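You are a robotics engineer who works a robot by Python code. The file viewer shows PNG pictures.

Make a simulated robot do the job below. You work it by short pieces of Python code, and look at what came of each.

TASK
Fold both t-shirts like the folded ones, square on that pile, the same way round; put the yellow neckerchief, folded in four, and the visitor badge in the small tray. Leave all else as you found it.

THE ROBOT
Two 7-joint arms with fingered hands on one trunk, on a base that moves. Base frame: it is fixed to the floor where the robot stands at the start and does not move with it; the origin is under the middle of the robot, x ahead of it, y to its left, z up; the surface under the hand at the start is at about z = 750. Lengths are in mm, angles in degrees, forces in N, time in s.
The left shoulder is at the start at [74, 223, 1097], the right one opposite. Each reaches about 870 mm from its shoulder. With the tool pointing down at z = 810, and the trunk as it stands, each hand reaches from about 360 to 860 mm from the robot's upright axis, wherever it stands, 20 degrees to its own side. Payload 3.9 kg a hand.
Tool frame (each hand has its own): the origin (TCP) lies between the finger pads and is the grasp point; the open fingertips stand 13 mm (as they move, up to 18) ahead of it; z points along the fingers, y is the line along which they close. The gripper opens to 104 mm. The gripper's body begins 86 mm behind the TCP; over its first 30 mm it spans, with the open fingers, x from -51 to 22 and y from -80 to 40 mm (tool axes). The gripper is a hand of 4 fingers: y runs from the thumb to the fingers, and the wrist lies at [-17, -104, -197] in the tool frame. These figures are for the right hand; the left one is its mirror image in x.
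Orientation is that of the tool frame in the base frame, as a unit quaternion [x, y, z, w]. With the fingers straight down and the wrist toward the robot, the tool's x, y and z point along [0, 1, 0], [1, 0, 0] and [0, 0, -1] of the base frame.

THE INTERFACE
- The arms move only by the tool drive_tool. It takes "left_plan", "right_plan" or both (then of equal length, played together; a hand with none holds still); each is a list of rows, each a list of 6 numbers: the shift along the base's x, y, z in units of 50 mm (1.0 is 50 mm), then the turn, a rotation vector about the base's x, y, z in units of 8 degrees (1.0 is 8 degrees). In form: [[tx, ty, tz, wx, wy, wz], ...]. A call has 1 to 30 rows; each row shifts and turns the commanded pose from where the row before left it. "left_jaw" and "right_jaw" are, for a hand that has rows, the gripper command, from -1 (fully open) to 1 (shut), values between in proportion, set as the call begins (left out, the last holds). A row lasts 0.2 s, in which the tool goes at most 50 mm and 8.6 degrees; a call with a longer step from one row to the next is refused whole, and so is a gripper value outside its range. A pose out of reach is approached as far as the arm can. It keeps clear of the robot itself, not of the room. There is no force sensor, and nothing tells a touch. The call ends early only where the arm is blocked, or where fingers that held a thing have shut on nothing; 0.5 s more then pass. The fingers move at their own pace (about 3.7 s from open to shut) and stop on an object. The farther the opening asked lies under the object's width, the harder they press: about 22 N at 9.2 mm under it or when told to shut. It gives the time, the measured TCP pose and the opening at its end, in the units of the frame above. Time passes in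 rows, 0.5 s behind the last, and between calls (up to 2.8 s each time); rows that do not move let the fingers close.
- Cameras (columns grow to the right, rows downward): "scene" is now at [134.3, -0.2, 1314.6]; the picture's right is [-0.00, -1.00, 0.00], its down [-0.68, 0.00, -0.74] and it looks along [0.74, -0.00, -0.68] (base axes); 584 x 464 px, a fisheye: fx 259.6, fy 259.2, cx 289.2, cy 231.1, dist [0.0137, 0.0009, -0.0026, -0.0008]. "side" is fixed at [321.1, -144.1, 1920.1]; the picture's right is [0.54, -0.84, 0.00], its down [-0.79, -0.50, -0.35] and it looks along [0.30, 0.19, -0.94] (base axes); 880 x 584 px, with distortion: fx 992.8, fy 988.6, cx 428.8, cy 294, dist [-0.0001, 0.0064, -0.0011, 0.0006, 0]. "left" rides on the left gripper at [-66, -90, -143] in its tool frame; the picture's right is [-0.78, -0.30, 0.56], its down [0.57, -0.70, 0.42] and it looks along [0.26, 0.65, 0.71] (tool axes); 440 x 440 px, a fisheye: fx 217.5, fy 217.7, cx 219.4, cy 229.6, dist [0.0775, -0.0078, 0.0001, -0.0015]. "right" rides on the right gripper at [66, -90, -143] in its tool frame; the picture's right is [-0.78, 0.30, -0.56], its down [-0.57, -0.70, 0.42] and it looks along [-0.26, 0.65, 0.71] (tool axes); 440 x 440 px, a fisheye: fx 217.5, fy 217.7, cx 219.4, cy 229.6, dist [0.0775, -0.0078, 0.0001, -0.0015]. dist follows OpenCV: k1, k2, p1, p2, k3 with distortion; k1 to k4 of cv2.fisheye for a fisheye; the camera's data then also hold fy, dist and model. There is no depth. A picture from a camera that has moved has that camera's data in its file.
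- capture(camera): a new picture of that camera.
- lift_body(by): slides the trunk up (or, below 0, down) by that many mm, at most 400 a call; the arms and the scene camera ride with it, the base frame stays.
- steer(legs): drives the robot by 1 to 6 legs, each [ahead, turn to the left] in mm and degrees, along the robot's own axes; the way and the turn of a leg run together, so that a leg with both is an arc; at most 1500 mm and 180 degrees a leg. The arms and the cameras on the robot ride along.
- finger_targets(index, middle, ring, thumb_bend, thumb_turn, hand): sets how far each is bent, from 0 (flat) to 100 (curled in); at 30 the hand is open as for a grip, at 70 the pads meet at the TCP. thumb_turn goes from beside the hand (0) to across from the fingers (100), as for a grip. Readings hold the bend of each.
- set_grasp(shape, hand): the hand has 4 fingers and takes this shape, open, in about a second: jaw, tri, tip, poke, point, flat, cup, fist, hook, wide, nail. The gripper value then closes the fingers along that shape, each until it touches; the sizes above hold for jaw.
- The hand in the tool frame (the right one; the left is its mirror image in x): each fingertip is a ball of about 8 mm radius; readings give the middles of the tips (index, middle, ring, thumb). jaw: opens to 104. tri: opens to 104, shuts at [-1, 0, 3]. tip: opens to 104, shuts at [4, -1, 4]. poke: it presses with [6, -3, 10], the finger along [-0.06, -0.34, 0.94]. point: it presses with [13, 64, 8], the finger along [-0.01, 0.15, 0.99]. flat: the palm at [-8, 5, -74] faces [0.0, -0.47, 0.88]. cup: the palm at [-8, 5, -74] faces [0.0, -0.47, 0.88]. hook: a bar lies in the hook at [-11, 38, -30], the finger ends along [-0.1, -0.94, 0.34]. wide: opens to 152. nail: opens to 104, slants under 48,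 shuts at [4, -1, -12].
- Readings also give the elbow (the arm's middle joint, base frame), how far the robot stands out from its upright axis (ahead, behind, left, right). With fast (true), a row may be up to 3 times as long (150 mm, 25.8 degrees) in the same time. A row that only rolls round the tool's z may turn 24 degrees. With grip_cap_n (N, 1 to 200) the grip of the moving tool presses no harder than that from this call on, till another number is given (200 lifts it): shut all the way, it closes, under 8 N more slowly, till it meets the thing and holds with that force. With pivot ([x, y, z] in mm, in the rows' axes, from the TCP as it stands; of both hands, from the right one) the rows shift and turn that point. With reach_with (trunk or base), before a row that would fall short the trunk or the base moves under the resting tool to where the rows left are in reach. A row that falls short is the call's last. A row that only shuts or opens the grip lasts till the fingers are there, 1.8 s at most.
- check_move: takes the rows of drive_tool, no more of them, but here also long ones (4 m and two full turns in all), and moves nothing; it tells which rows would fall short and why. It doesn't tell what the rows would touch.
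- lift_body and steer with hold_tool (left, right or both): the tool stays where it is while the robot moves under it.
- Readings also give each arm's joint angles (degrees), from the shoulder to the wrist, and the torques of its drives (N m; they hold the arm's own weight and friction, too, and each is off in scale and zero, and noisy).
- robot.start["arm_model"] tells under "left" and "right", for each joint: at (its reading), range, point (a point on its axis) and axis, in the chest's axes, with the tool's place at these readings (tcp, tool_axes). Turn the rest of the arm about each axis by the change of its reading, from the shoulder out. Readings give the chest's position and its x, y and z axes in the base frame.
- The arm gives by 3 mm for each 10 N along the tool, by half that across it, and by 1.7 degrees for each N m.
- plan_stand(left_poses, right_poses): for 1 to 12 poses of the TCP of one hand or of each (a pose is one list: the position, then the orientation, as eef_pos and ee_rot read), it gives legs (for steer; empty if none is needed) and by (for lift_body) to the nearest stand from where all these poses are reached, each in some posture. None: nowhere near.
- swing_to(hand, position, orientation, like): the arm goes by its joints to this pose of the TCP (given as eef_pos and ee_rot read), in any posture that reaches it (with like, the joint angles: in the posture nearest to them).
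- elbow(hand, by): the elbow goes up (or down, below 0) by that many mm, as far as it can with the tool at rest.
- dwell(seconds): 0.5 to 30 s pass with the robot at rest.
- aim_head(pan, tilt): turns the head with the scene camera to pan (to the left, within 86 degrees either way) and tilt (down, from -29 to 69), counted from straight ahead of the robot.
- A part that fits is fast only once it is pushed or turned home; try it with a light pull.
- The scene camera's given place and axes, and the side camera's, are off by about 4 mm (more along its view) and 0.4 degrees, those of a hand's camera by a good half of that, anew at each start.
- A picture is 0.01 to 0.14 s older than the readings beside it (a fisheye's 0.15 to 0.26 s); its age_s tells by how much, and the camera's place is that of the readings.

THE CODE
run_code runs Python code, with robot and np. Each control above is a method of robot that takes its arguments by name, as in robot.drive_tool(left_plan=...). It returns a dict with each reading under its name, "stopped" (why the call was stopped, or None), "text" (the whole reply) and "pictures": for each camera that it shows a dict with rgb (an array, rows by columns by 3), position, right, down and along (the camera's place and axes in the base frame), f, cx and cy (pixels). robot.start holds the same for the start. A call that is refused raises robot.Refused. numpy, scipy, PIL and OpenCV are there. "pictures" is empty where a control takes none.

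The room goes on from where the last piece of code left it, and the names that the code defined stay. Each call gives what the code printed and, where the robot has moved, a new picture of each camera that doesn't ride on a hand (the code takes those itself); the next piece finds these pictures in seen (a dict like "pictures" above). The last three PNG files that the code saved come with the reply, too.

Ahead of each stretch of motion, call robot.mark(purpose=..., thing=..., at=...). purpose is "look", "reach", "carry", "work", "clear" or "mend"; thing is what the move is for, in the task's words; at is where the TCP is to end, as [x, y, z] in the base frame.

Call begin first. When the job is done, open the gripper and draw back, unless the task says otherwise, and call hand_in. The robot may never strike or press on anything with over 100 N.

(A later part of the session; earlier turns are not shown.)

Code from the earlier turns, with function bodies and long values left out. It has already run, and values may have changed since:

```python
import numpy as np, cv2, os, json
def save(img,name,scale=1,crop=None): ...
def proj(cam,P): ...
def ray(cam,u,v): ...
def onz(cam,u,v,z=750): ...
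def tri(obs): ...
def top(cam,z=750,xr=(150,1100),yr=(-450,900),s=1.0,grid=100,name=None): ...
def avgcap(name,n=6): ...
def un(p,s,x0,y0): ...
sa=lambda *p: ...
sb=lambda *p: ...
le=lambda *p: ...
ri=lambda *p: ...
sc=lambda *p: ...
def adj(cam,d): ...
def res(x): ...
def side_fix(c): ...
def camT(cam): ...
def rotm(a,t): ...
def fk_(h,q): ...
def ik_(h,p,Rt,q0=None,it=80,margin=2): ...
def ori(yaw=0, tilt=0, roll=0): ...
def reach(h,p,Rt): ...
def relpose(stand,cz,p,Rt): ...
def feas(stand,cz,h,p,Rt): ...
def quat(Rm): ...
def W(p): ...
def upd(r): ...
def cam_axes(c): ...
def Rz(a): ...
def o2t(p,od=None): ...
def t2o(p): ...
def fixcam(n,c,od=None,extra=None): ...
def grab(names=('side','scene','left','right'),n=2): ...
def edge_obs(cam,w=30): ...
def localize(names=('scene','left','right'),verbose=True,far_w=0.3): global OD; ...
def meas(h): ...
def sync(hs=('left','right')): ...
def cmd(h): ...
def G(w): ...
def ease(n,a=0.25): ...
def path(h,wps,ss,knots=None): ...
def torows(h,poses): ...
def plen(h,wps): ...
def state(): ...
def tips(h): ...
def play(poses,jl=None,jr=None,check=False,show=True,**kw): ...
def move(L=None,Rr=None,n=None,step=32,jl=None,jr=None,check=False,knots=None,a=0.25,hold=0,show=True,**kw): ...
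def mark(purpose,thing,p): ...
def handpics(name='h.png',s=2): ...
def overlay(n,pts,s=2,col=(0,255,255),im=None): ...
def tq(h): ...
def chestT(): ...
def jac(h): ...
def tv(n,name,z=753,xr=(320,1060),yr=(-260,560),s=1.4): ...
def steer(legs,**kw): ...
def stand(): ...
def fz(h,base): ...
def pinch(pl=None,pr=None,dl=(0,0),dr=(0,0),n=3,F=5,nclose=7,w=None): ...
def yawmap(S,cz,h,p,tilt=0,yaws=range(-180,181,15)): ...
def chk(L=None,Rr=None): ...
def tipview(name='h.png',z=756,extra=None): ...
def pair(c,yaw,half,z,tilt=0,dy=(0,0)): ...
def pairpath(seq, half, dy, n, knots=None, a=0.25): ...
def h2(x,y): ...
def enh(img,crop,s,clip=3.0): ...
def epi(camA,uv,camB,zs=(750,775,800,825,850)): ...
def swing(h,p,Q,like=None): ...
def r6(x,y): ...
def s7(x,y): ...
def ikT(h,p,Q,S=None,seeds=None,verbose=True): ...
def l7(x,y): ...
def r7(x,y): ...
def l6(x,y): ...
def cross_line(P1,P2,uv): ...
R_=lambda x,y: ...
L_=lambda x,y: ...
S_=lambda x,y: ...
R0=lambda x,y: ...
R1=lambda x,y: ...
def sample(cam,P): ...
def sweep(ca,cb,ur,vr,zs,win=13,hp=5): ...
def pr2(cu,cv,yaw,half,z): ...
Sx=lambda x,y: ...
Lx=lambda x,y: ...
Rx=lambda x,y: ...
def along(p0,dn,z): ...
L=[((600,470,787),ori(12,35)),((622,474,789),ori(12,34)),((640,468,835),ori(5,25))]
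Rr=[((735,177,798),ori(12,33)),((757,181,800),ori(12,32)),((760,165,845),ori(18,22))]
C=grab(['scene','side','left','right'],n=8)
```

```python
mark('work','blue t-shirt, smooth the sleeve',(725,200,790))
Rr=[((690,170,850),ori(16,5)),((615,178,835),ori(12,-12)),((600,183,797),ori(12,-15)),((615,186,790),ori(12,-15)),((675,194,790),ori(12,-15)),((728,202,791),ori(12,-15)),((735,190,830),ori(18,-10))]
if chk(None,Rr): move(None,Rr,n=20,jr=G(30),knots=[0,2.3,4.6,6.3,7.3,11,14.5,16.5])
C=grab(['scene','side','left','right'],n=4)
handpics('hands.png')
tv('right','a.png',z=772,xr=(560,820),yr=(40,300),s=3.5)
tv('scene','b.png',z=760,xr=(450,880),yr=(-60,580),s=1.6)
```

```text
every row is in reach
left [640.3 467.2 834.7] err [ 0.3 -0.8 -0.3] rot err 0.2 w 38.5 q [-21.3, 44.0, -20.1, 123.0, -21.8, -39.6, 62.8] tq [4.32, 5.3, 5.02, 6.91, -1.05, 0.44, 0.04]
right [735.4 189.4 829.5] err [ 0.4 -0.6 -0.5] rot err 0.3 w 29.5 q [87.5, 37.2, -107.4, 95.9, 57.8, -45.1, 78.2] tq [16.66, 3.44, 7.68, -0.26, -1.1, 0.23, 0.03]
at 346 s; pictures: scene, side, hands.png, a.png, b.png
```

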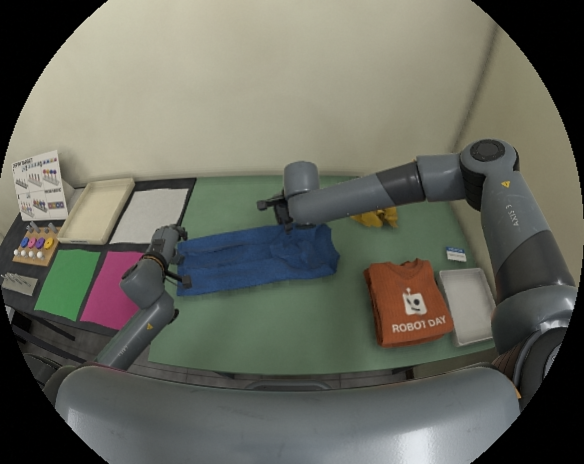

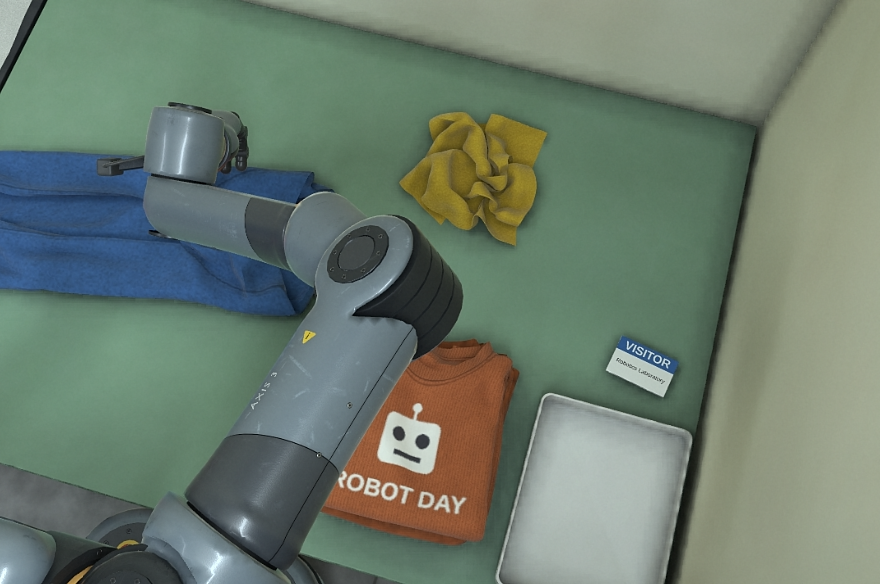

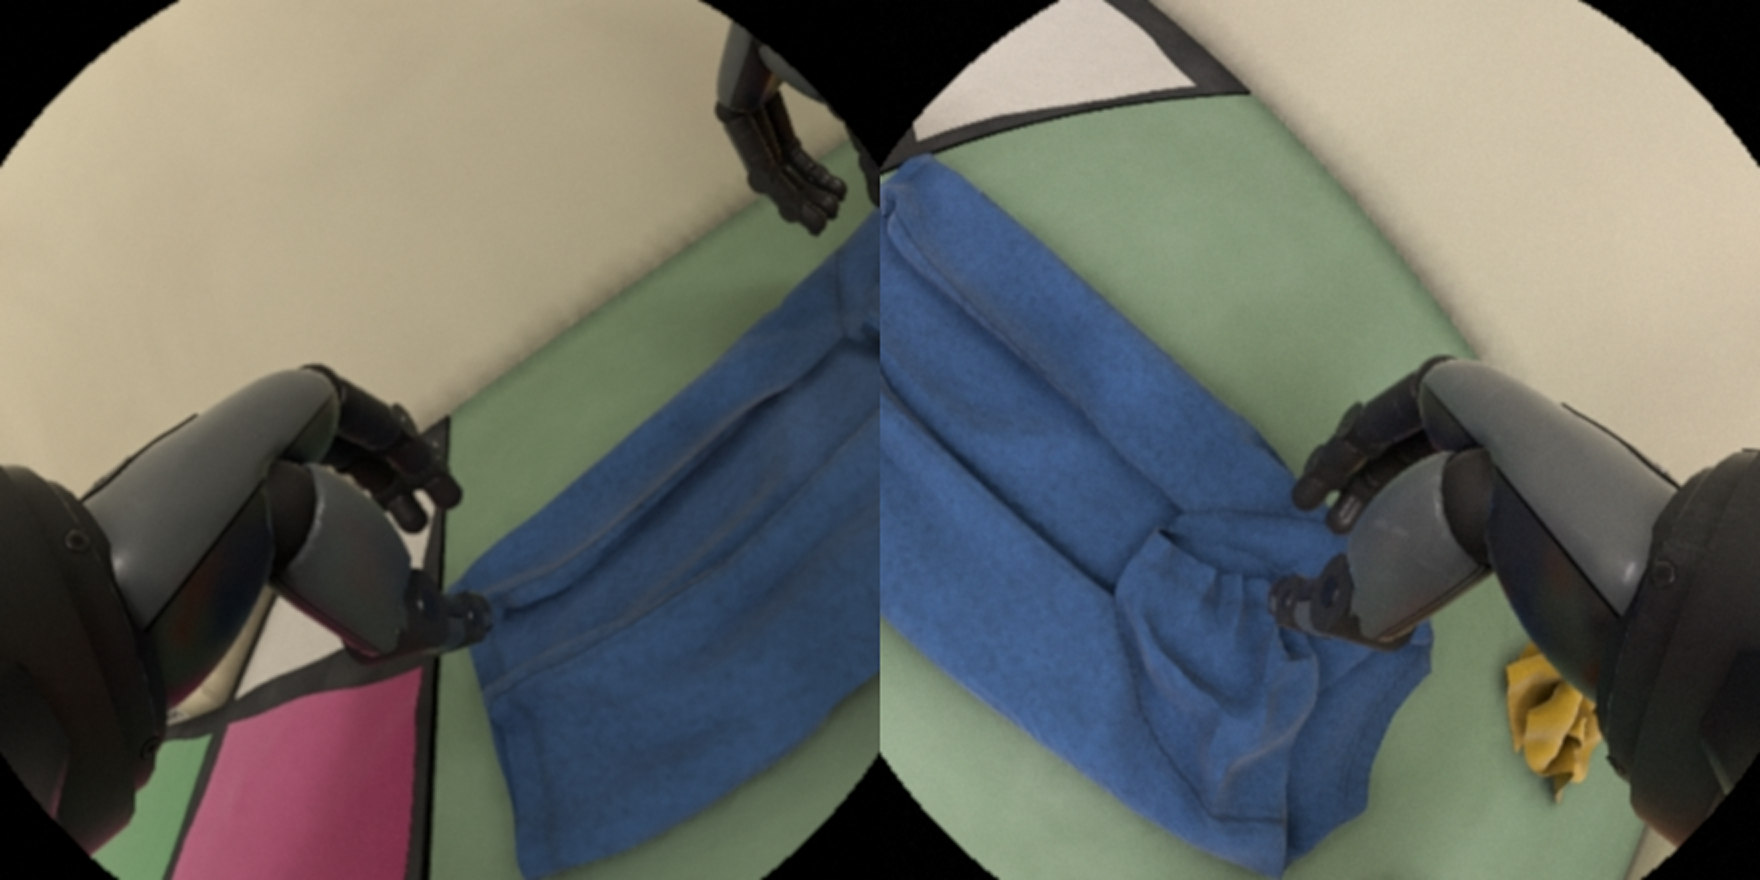

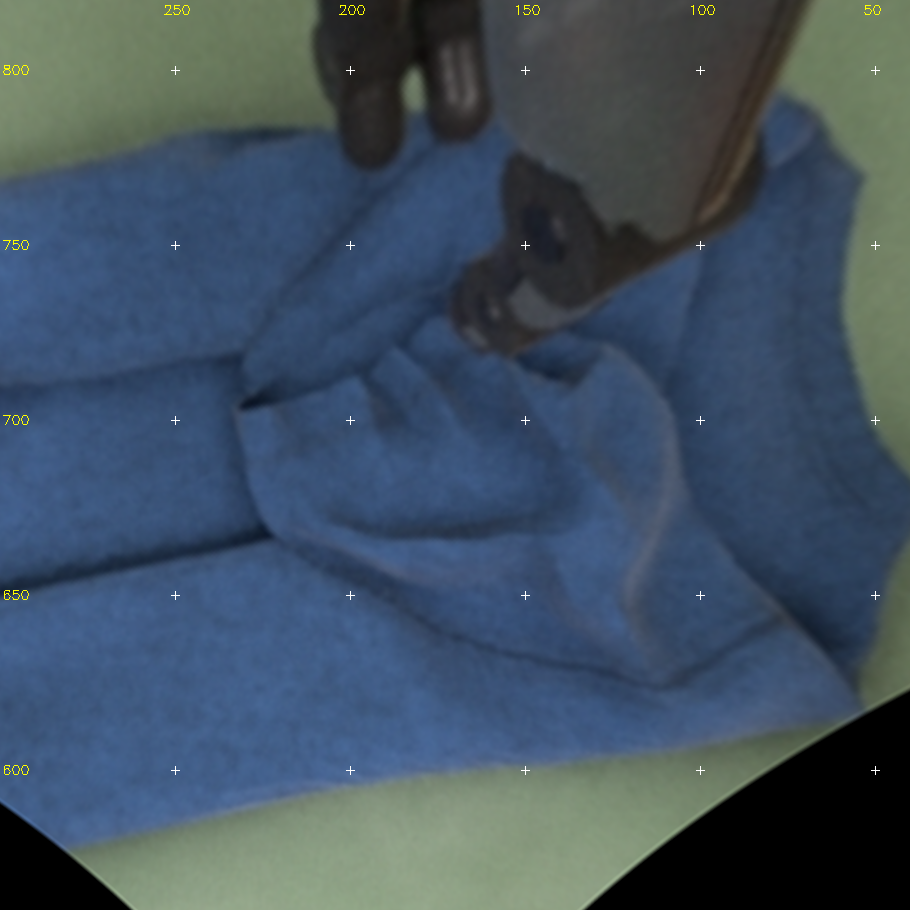

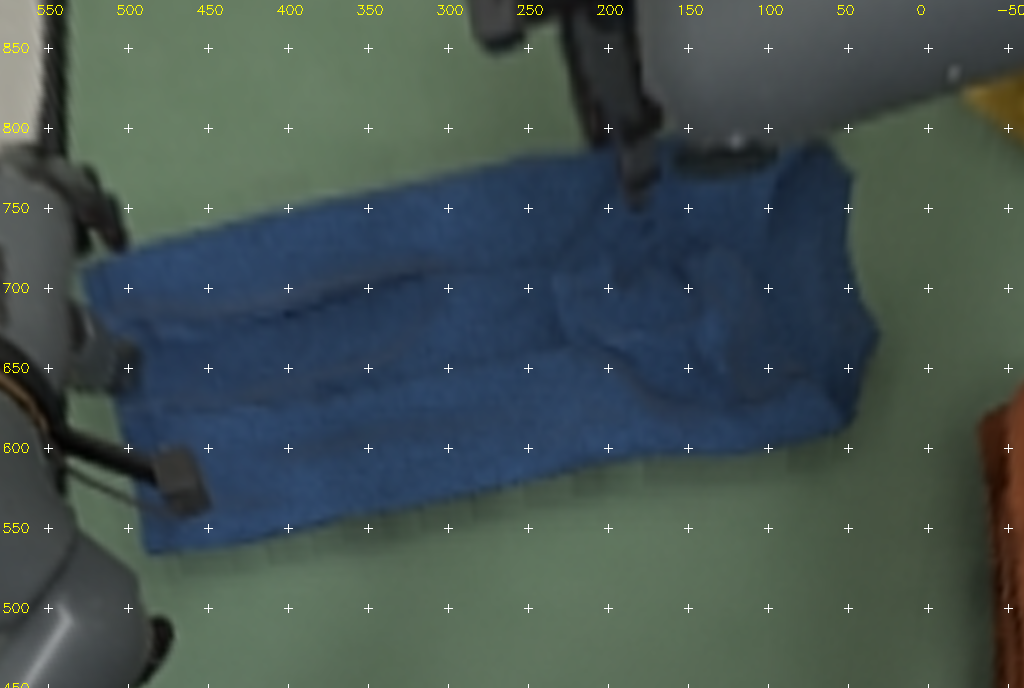

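```python
from scipy.optimize import minimize
def elast(Ltot,xe,ze,Lg,N=60,th0=None,end=None,floor2=None):
    ds=Ltot/N; s=(np.arange(N)+.5)*ds
    if th0 is None: th0=np.clip((s-Ltot*0.42)/60,0,1)*2.3
    def xz(th): return np.cumsum(np.cos(th))*ds,np.cumsum(np.sin(th))*ds
    def f(th):
        x,z=xz(th); d=np.diff(np.r_[0,th])
        fl=np.where((np.arange(N)>N*0.62),floor2 or 0,0)
        pen=np.minimum(z-fl,0)
        E=0.5*Lg**3*np.sum(d**2)/ds+np.sum(z)*ds+20*np.sum(pen**2)*ds/5
        gz=ds+40*pen*ds/5; gz=np.cumsum(gz[::-1])[::-1]
        g=Lg**3/ds*(d-np.r_[d[1:],0])+gz*np.cos(th)*ds
        ex,ez=x[-1]-xe,z[-1]-ze; E+=200*(ex**2+ez**2); g+=400*(ex*(-np.sin(th))+ez*np.cos(th))*ds
        return E,g
    r=minimize(f,th0,jac=True,method='L-BFGS-B',options=dict(maxiter=6000,maxfun=20000,ftol=1e-14))
    x,z=xz(r.x); return x,z,r.x
# x measured from the hem toward the collar; free length hem->pinch
Ltot=374+60-14
for Lg in (35,50):
    print('Lg',Lg); th=None
    for xe,ze in ((400,40),(340,110),(280,160),(220,185),(170,170),(120,130),(80,90),(50,60),(25,35),(15,25)):
        if th is None: th=np.clip((np.arange(60)-45)/15,0,1)*0.8
        x,z,th=elast(Ltot,xe,ze,Lg,th0=th,floor2=12 if xe<200 else 0)
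        i=np.argmax(x); lo=x[np.argmax(z>1.5)]
        print((xe,ze),'loop x %.0f z %.0f liftoff %.0f  min z of upper %.0f  end ang %.0f'%(x[i],z[i],lo,z[min(i+6,59):].min(),np.degrees(th[-1])))
```

```text
Lg 35
(400, 40) loop x 400 z 40 liftoff 371  min z of upper 40  end ang 69
(340, 110) loop x 340 z 110 liftoff 294  min z of upper 110  end ang 88
(280, 160) loop x 284 z 76 liftoff 245  min z of upper 118  end ang 93
(220, 185) loop x 249 z 41 liftoff 224  min z of upper 82  end ang 99
(170, 170) loop x 243 z 28 liftoff 230  min z of upper 65  end ang 107
(120, 130) loop x 238 z 16 liftoff 230  min z of upper 44  end ang 112
(80, 90) loop x 215 z 16 liftoff 209  min z of upper 12  end ang 98
(50, 60) loop x 214 z 17 liftoff 209  min z of upper 12  end ang 118
(25, 35) loop x 209 z 15 liftoff 202  min z of upper 12  end ang 143
(15, 25) loop x 206 z 18 liftoff 202  min z of upper 12  end ang 156
Lg 50
(400, 40) loop x 400 z 40 liftoff 371  min z of upper 40  end ang 68
(340, 110) loop x 340 z 89 liftoff 287  min z of upper 110  end ang 91
(280, 160) loop x 289 z 76 liftoff 238  min z of upper 118  end ang 98
(220, 185) loop x 253 z 56 liftoff 217  min z of upper 98  end ang 106
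(170, 170) loop x 245 z 38 liftoff 217  min z of upper 77  end ang 119
(120, 130) loop x 241 z 31 liftoff 223  min z of upper 65  end ang 137
(80, 90) loop x 232 z 25 liftoff 217  min z of upper 55  end ang 149
(50, 60) loop x 220 z 22 liftoff 203  min z of upper 40  end ang 152
(25, 35) loop x 205 z 22 liftoff 195  min z of upper 12  end ang 147
(15, 25) loop x 201 z 19 liftoff 188  min z of upper 12  end ang 158
at 346 s; pictures: none, as the robot has not moved
```

```python
from scipy.optimize import brentq
for Lg in (38,50):
    print('Lg',Lg); 
    th=np.clip((np.arange(60)-28)/8,0,1)*1.7
    for xe in (190,160,130,100,75,50,35,22):
        lo,hi=20,np.sqrt(max(235**2-(200-xe)**2,900))
        for it in range(7):
            ze=(lo+hi)/2
            x,z,t2=elast(Ltot,xe,ze,Lg,th0=th,floor2=12)
            if x.max()>205: lo=ze
            else: hi=ze
        th=t2; i=np.argmax(x)
        print(xe,'ze %.0f'%ze,'loop x %.0f'%x[i],'min z upper %.0f'%z[min(i+6,59):].min(),'end ang %.0f'%np.degrees(th[-1]))
```

```text
Lg 38
190 ze 233 loop x 208 min z upper 100 end ang 94
160 ze 227 loop x 205 min z upper 84 end ang 99
130 ze 213 loop x 204 min z upper 71 end ang 103
100 ze 190 loop x 205 min z upper 58 end ang 106
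75 ze 161 loop x 205 min z upper 49 end ang 107
50 ze 79 loop x 205 min z upper 12 end ang 106
35 ze 63 loop x 205 min z upper 12 end ang 118
22 ze 42 loop x 205 min z upper 12 end ang 138
Lg 50
190 ze 233 loop x 213 min z upper 115 end ang 98
160 ze 230 loop x 206 min z upper 95 end ang 103
130 ze 216 loop x 205 min z upper 84 end ang 109
100 ze 196 loop x 205 min z upper 72 end ang 115
75 ze 172 loop x 206 min z upper 67 end ang 121
50 ze 139 loop x 205 min z upper 57 end ang 127
35 ze 106 loop x 205 min z upper 52 end ang 133
22 ze 23 loop x 205 min z upper 12 end ang 161
at 346 s; pictures: none, as the robot has not moved
```

```python
NN=np.array([0.980,0.199]); AA=np.array([-0.199,0.980])
def na(n,a,z): p=NN*n+AA*a; return (p[0],p[1],z)
mark('reach','blue t-shirt, shoulders',na(778,-76,766))
L=[((690,400,860),ori(-18,15)),((750,260,865),ori(-52,6)),(na(778,-76,812),ori(-78.5,0))]
Rr=[((690,140,850),ori(42,-4)),((645,90,845),ori(72,0)),(na(627,-58,812),ori(97,0))]
if chk(L,Rr): move(L,Rr,n=16,jl=G(50),jr=G(42))
C=grab(['scene','side','left','right'],n=4)
tipview('hands.png',z=762)
tv('left','a.png',z=762,xr=(560,840),yr=(0,280),s=3)
tv('right','b.png',z=762,xr=(560,840),yr=(0,280),s=3)
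```

```text
every row is in reach
left [778.2  79.  812.1] err [ 0.6 -1.3  0.1] rot err 0.3 w 47.9 q [64.6, 15.4, -64.0, 58.5, 85.2, -51.3, -34.8] tq [19.15, 3.39, 6.6, 3.53, -0.44, 0.52, 0.11]
right [625.9  67.6 811.1] err [-0.1 -0.3 -0.9] rot err 0.3 w 39.2 q [102.3, 51.0, -146.1, 101.6, 19.2, 27.9, 47.3] tq [15.28, 2.92, 4.32, -1.03, 0.09, 0.68, -0.02]
at 349 s; pictures: scene, side, hands.png, a.png, b.png
```

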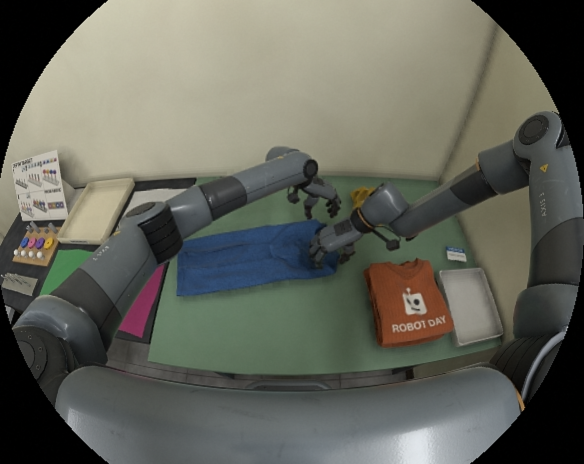

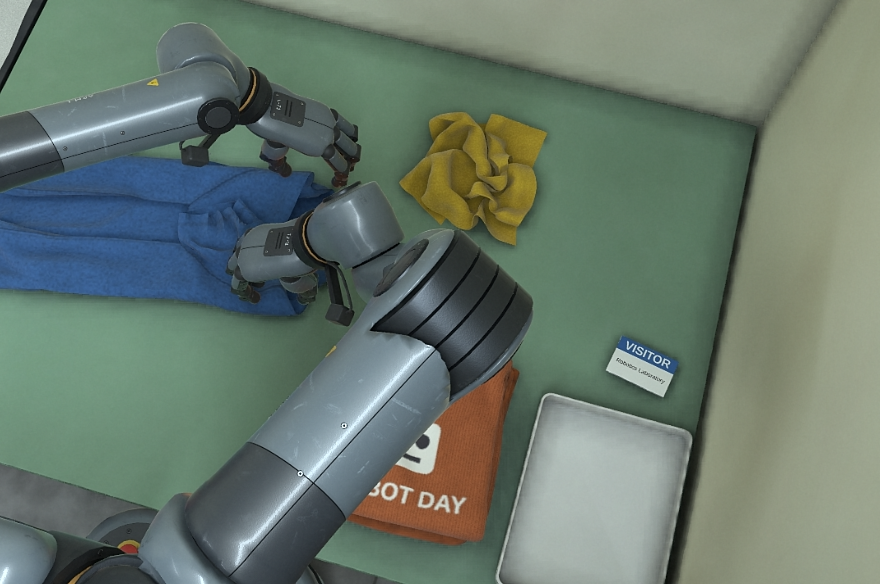

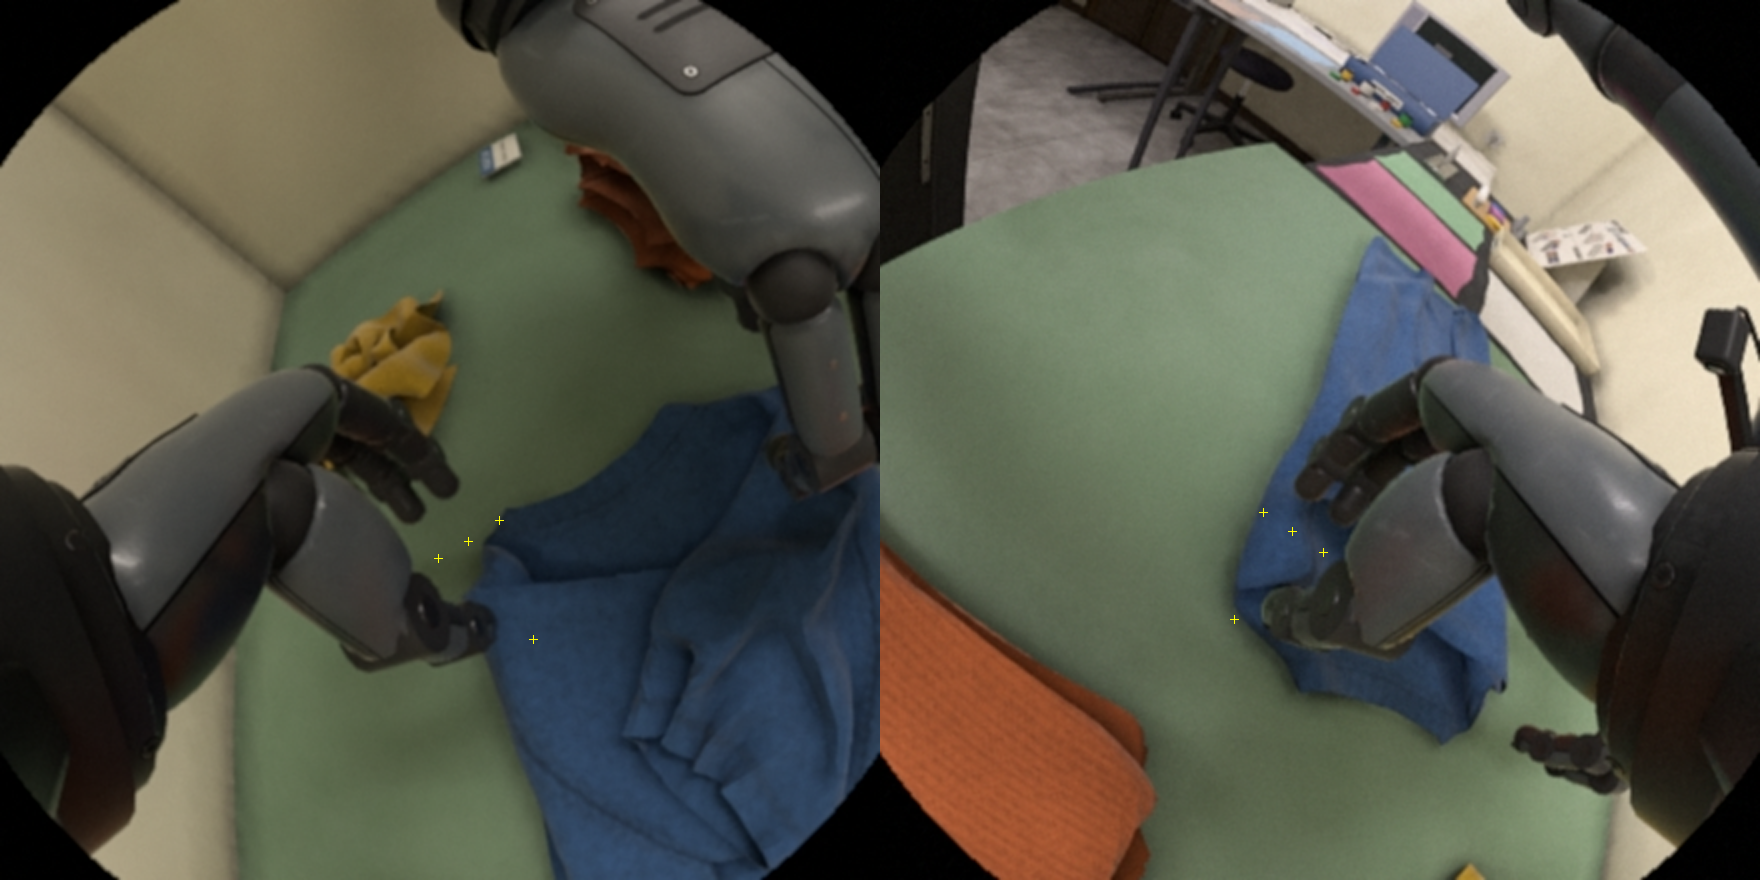

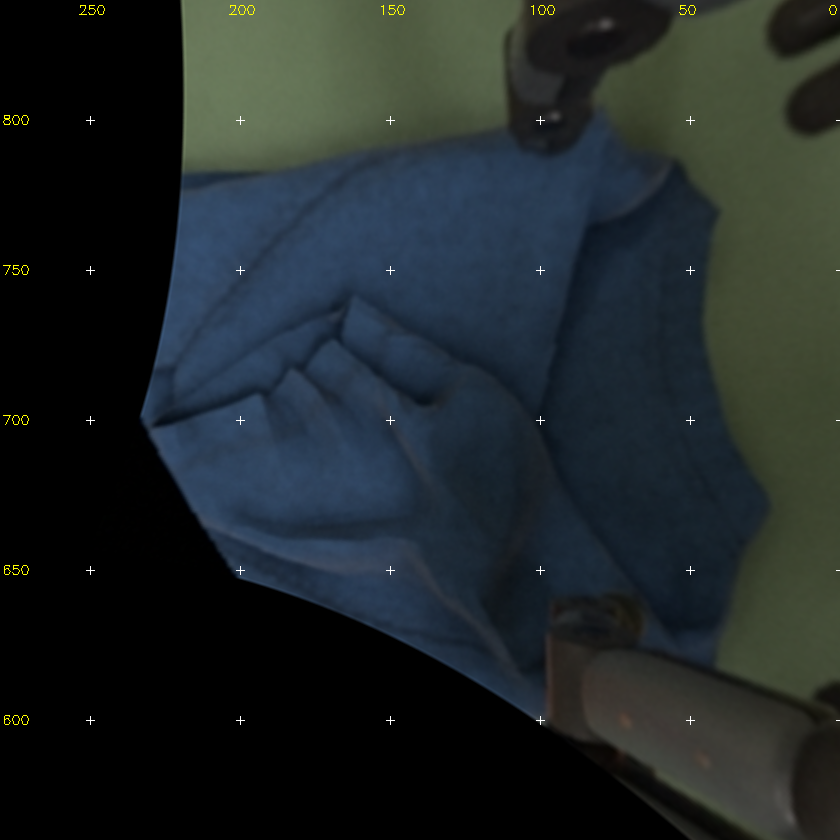

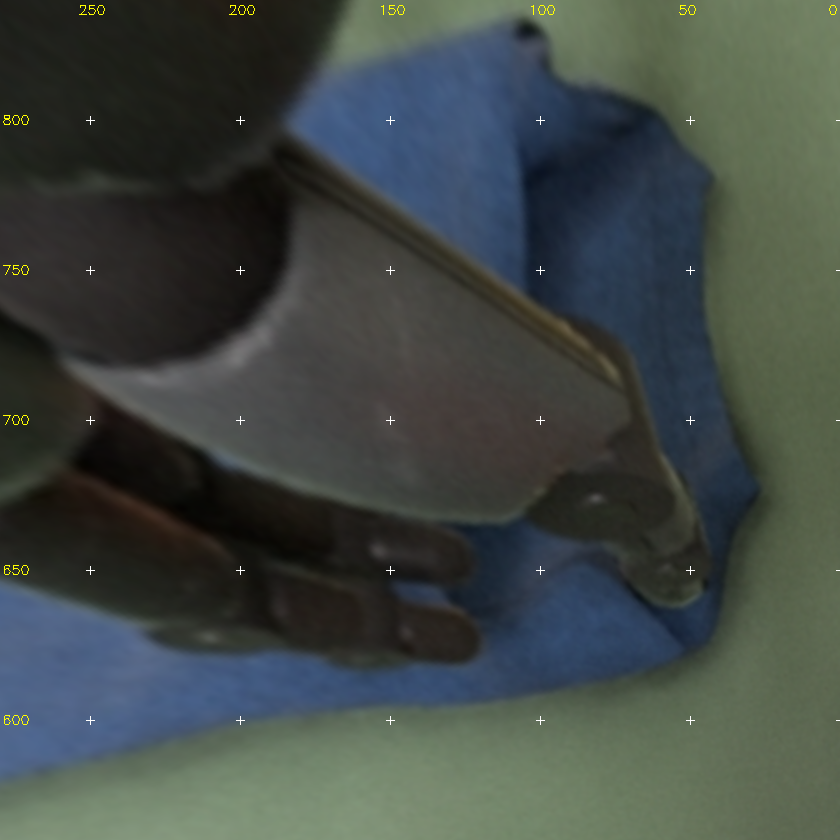

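```python
def halfpath(n,a0,k,Q,z0):
    # model points (x from hem, h); k scales the upper length
    pts=[(400,45),(335,135),(265,205),(195,232),(130,214),(100,193),(72,158),(46,102),(26,54),(16,32)]
    out=[]
    for x,h in pts:
        xx=202+(x-202)*k
        out.append((na(n,374-xx,z0+h*k),Q))
    return out
QL=ori(-78.5,0); QR=ori(96,0)
Lp=halfpath(773,-76,0.99,QL,761); Rp=halfpath(631,-55,0.925,QR,763)
Lp[0]=(na(773,-60,800),QL); Rp[0]=(na(631,-42,800),QR)
Lp[1]=(na(773,15,880),QL); Rp[1]=(na(631,28,874),QR)
Lp[2]=(na(773,100,960),QL); Rp[2]=(na(631,106,950),QR)
for a,b in zip(Lp,Rp): print(np.round(a[0]),np.round(b[0]))
L0=[(na(773,-76,764),QL)]; R0_=[(na(631,-55,766),QR)]
ok=chk(L0+Lp,R0_+Rp)
```

```text
[769.  95. 800.] [627.  84. 800.]
[755. 169. 880.] [613. 153. 874.]
[738. 252. 960.] [597. 229. 950.]
[722. 329. 991.] [583. 300. 978.]
[709. 392. 973.] [571. 359. 961.]
[703. 421. 952.] [565. 387. 942.]
[698. 449. 917.] [560. 412. 909.]
[693. 474. 862.] [555. 436. 857.]
[689. 493. 814.] [552. 454. 813.]
[687. 503. 793.] [550. 463. 793.]
every row is in reach
at 349 s; pictures: scene, side
```

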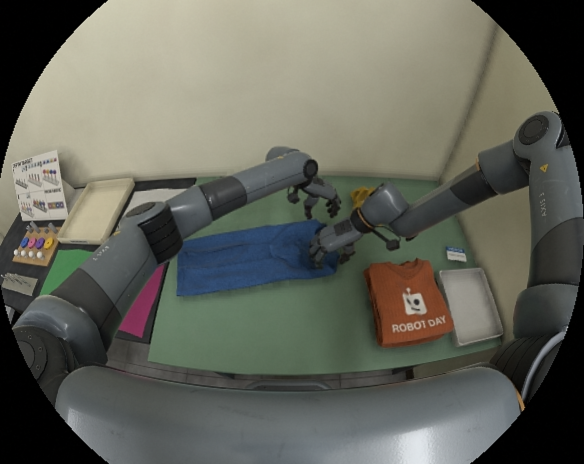

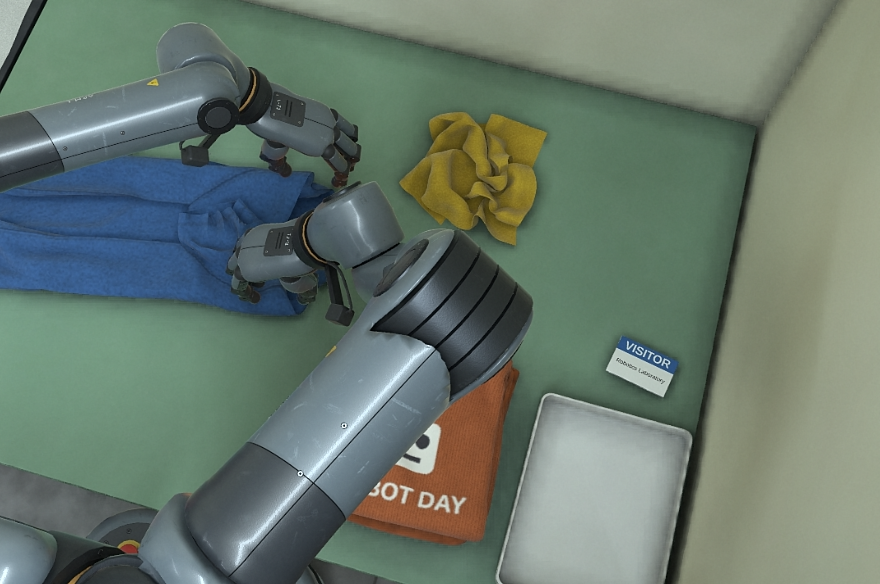

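```python
move(L0,R0_,n=4)
move(L0,R0_,n=1,jl=1,jr=1,hold=8,show=False)
mark('work','blue t-shirt, fold in half',na(700,310,793))
move([(na(773,-82,780),QL),(na(773,-92,797),QL)],[(na(631,-61,782),QR),(na(631,-71,799),QR)],n=4)
C=grab(['scene','side','left','right'],n=3)
handpics('hands.png')
tv('scene','b.png',z=757,xr=(450,880),yr=(-60,580),s=1.6)
```

```text
left [771.8  78.4 765.7] err [-0.8 -1.   1.7] rot err 0.2 w 47.9 q [62.0, 10.8, -64.7, 50.8, 85.7, -48.0, -40.4] tq [17.25, 2.22, 4.61, 3.15, -0.3, 0.26, 0.1]
right [629.   72.2 769. ] err [-0.4  0.5  3. ] rot err 0.5 w 40.3 q [89.7, 51.2, -136.6, 94.0, 8.7, 26.3, 53.0] tq [12.17, 2.58, 3.66, -0.78, -0.22, -0.42, -0.07]
left [776.4  63.  796.7] err [ 0.6 -0.6 -0.3] rot err 0.1 w 0.0 q [64.7, 11.2, -64.4, 53.2, 84.9, -49.9, -36.3] tq [19.08, 2.12, 6.26, 3.24, -0.38, 0.64, 0.0]
right [633.4  55.2 799.1] err [ 0.9 -0.7  0.1] rot err 0.2 w 0.7 q [91.9, 56.8, -135.0, 95.6, -0.7, 29.4, 60.6] tq [15.03, 3.13, 5.06, -0.41, 0.22, 0.5, 0.05]
at 356 s; pictures: scene, side, hands.png, b.png
```

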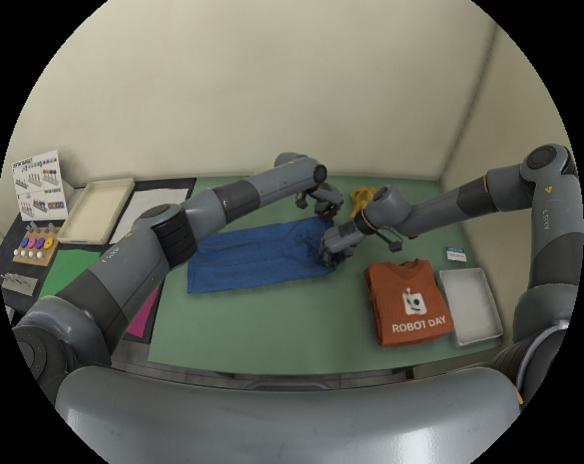

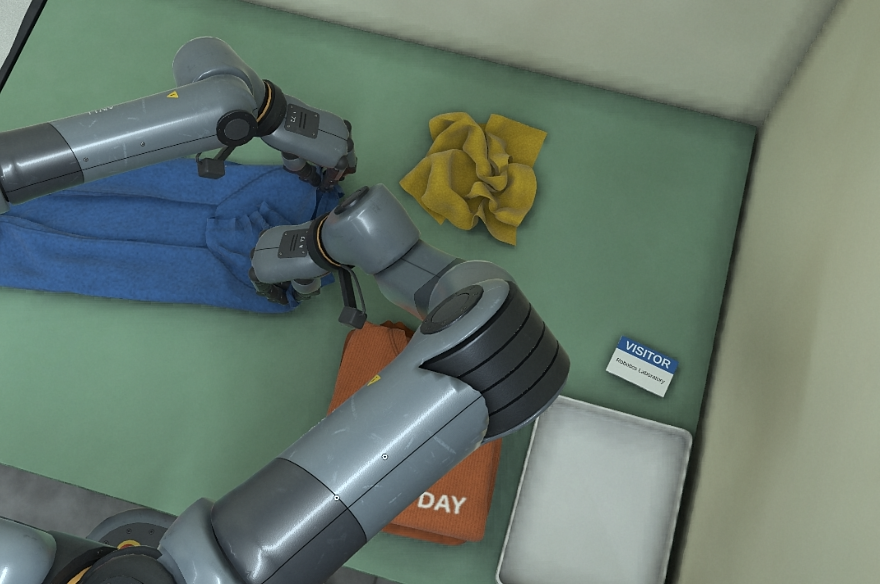

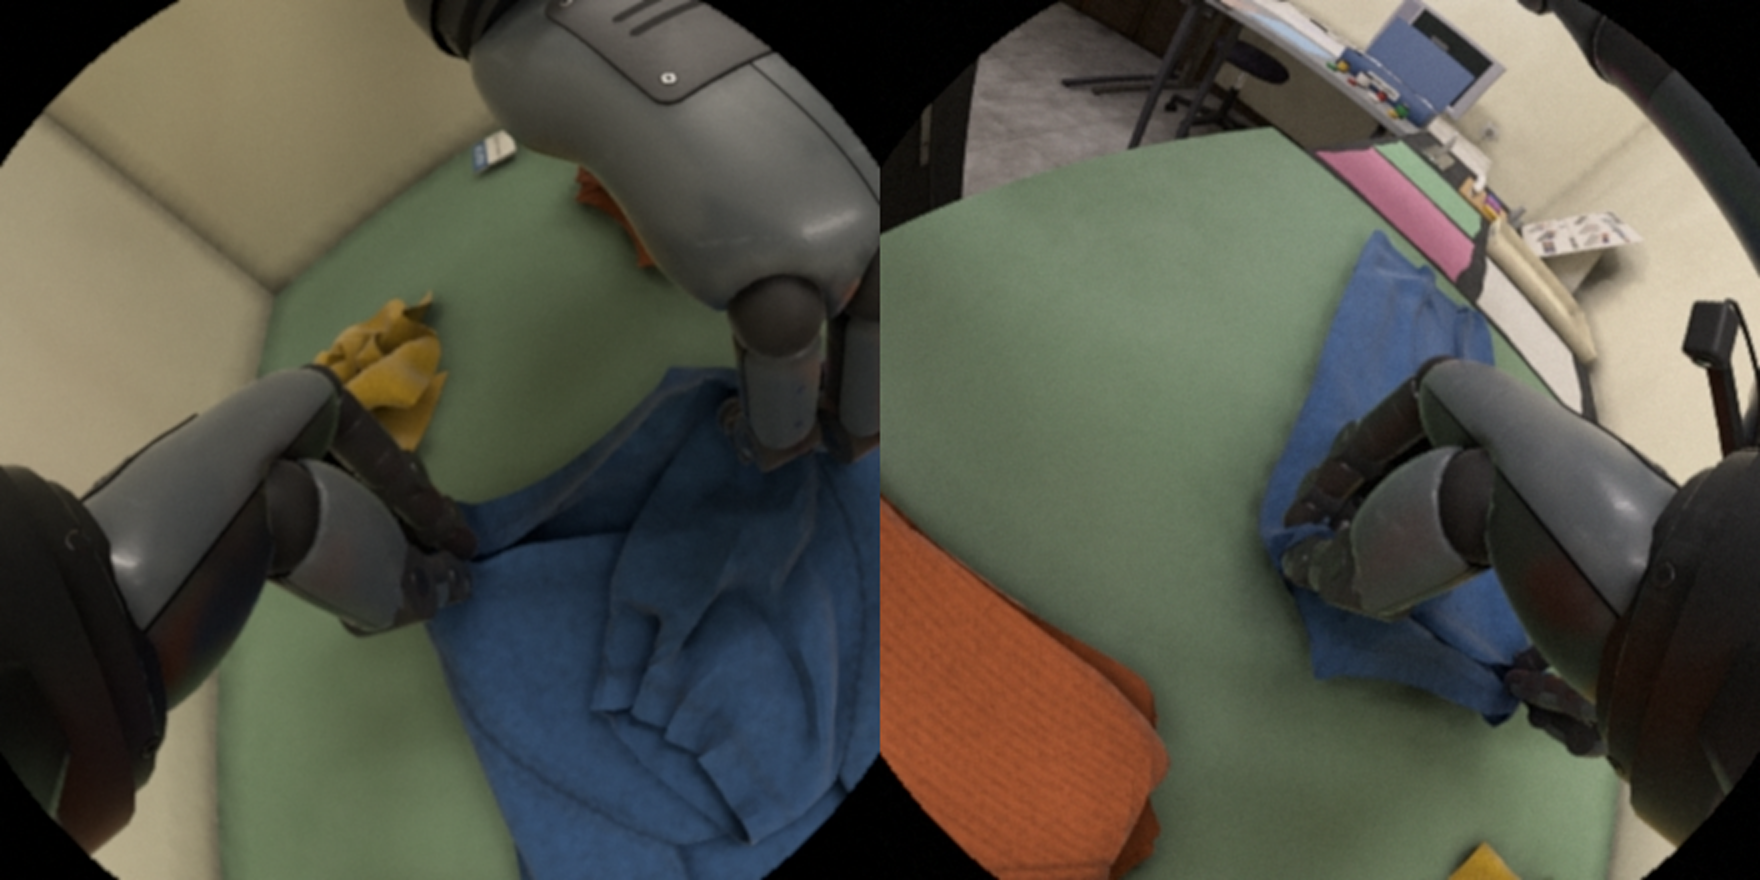

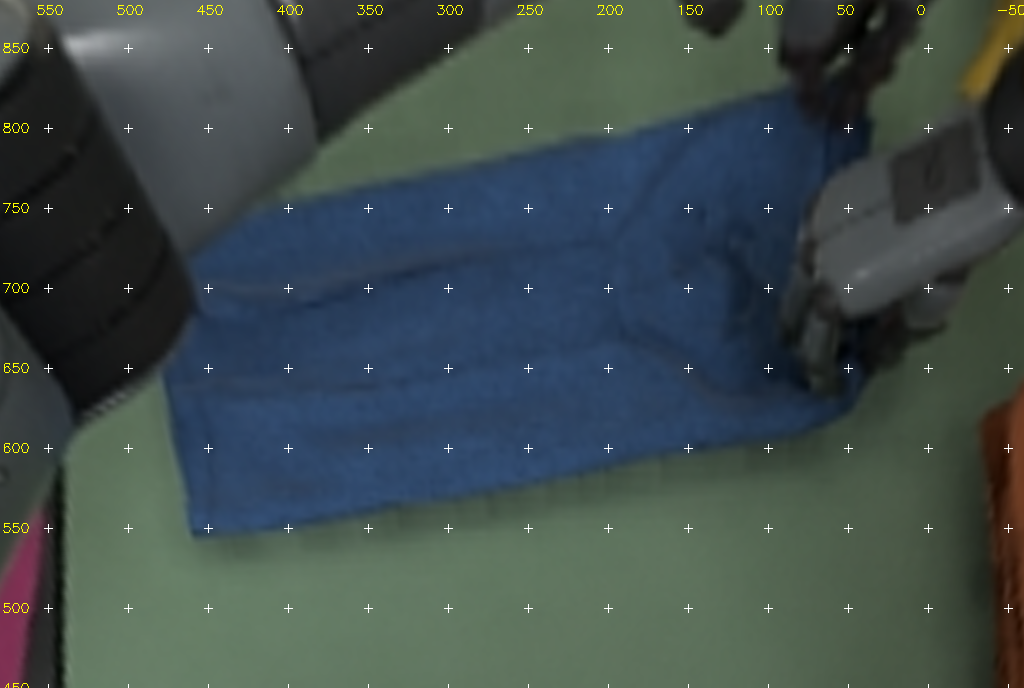

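```python
AH=342
def hp(n,k,Q,z0,pts): return [(na(n+2,AH-(202+(x-202)*k),z0+h*k),Q) for x,h in pts]
pts=[(360,105),(280,185),(200,228),(135,214),(100,192)]
Lp=hp(773,1.05,QL,761,pts); Rp=hp(631,0.955,QR,763,pts)
if chk(Lp,Rp): move(Lp,Rp,n=18)
C=grab(['scene','side','left','right'],n=2)
handpics('hands.png')
tv('scene','b.png',z=765,xr=(450,880),yr=(-60,580),s=1.6)
tv('side','a.png',z=765,xr=(450,880),yr=(-60,580),s=1.6)
```

```text
every row is in reach
left [710.1 396.2 961.8] err [-0.2 -0.1 -0.8] rot err 0.0 w 0.0 q [48.0, 71.6, -42.2, 102.6, 108.5, -67.5, -44.8] tq [15.68, 8.3, 9.07, 1.21, -0.34, 0.41, 0.08]
right [573.5 358.6 946.1] err [ 0.4 -0.1 -0.3] rot err 0.2 w 0.7 q [117.3, 25.3, -123.5, 95.6, 1.2, 20.0, 102.6] tq [13.91, 6.19, 6.4, -2.92, 0.32, -0.16, 0.03]
at 361 s; pictures: scene, side, hands.png, b.png, a.png
```

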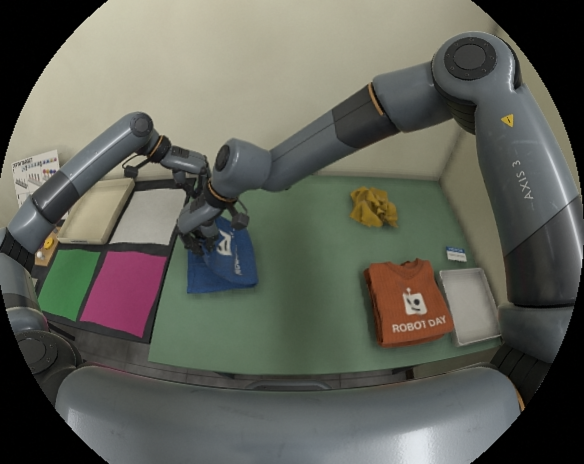

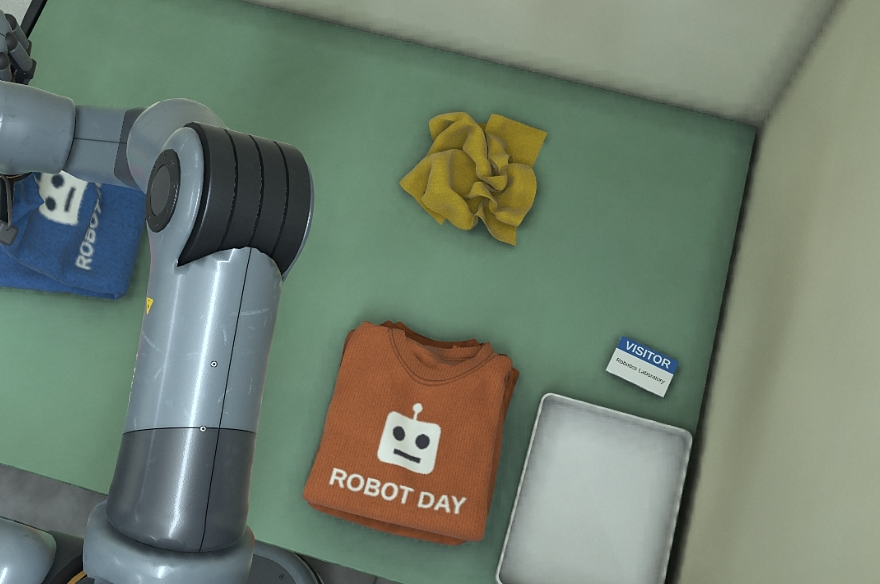

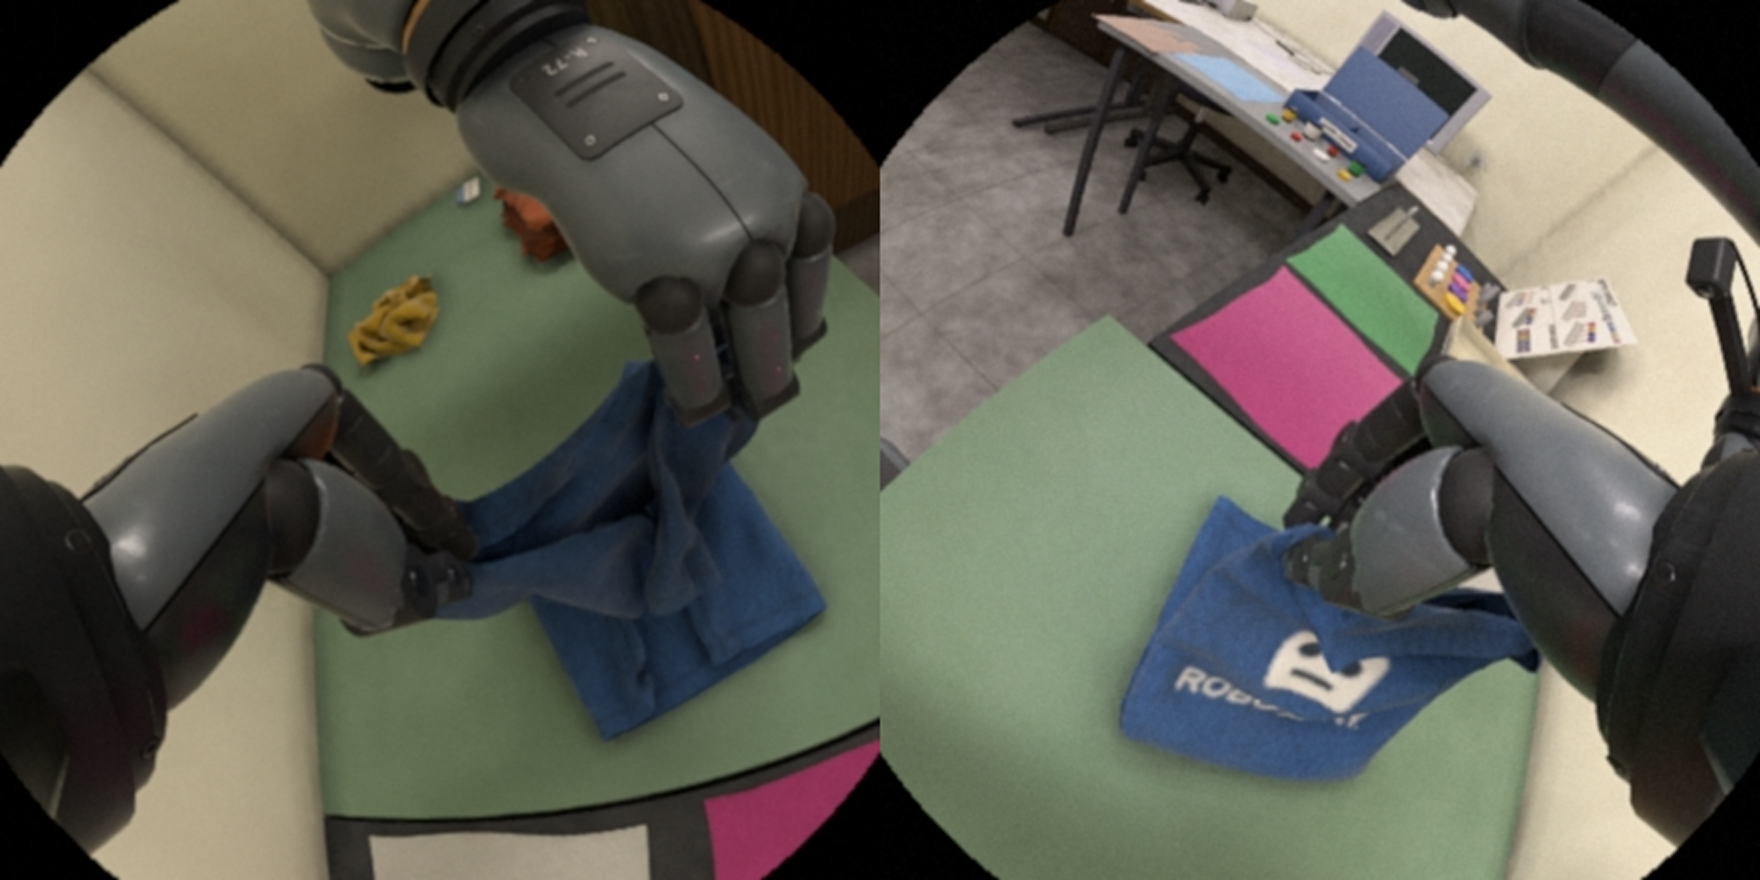

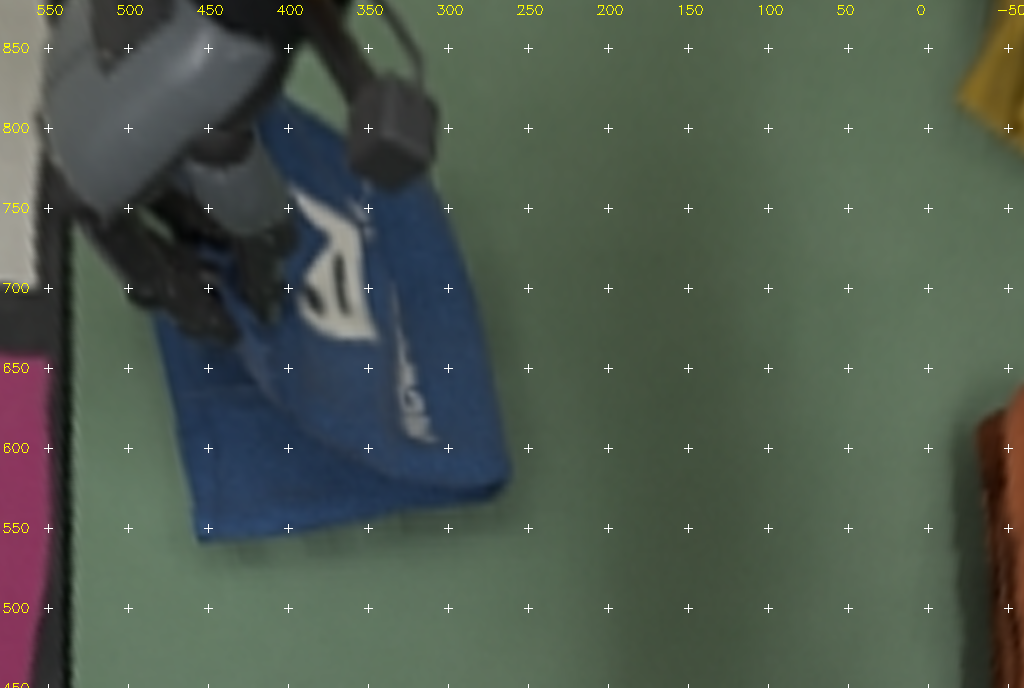

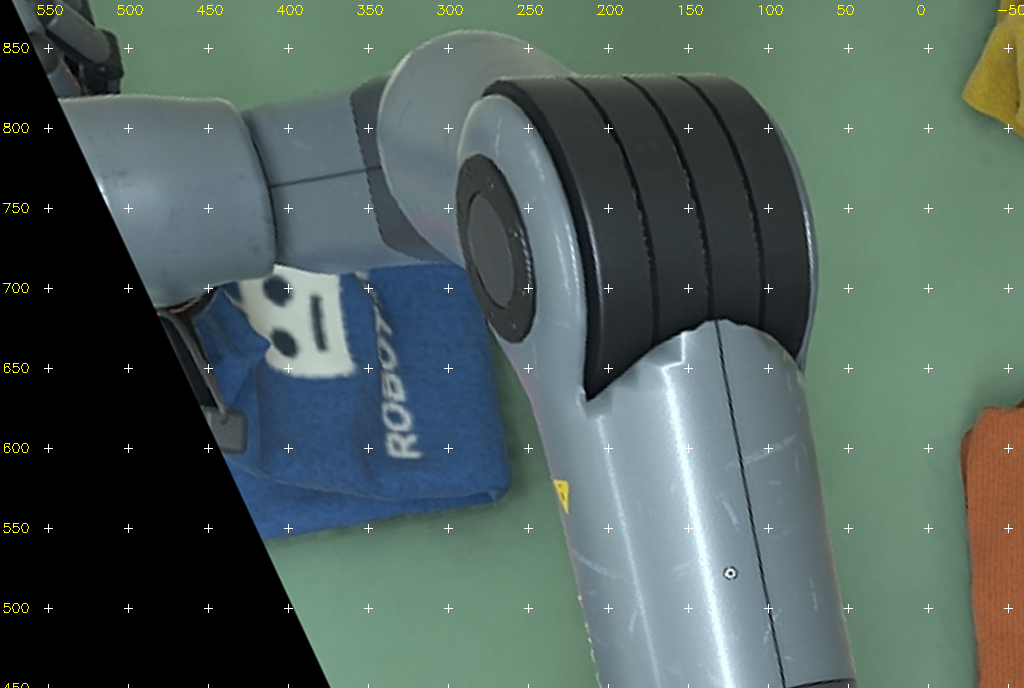

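```python
def pj(n,p): return (C[n],*proj(C[n],np.array([p],float)).ravel())
for nm,o in (('R',[(C['right'],*h2(1185,682)),pj('side',(600,327,765)),pj('scene',(610,317,765))]),('face corner',[(C['right'],*h2(1266,683)),pj('side',(647,361,765)),pj('scene',(669,346,765))]),('fold corner',[(C['right'],*h2(1122,730)),pj('side',(572,262,765))])):
    p,e=tri(o); print(nm,np.round(p),np.round(e,1),'n %.0f a %.0f'%(p[:2]@NN,p[:2]@AA))
```

```text
R [594. 310. 798.] [4.8 3.5 1.5] n 643 a 185
face corner [629. 328. 831.] [5.6 3.7 1.9] n 682 a 197
fold corner [580. 263. 762.] [7.1 7.1] n 621 a 142
at 361 s; pictures: none, as the robot has not moved
```

```python
Lp=[(na(775,a,z),QL) for a,z in ((282,925),(309,866),(327,818),(335,793))]
Rp=[(na(633,a,z),QR) for a,z in ((268,912),(294,858),(311,815),(319,794))]
if chk(Lp,Rp): move(Lp,Rp,n=11)
C=grab(['scene','side','left','right'],n=2)
handpics('hands.png')
tv('scene','b.png',z=770,xr=(450,880),yr=(100,580),s=2)
tv('side','a.png',z=770,xr=(450,880),yr=(100,580),s=2)
```

```text
every row is in reach
left [692.2 482.4 792.1] err [-0.6 -0.2 -0.9] rot err 0.2 w 0.0 q [33.6, 66.3, -45.0, 87.4, 107.8, -60.3, -68.4] tq [14.32, 10.67, 8.1, 2.33, -0.14, 0.25, 0.07]
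right [556.9 438.4 793.6] err [ 0.  -0.2 -0.4] rot err 0.4 w 0.7 q [98.1, 0.7, -125.8, 70.4, 4.3, 14.2, 97.4] tq [13.72, 5.04, 5.81, -1.59, 0.03, -0.06, 0.07]
at 364 s; pictures: scene, side, hands.png, b.png, a.png
```

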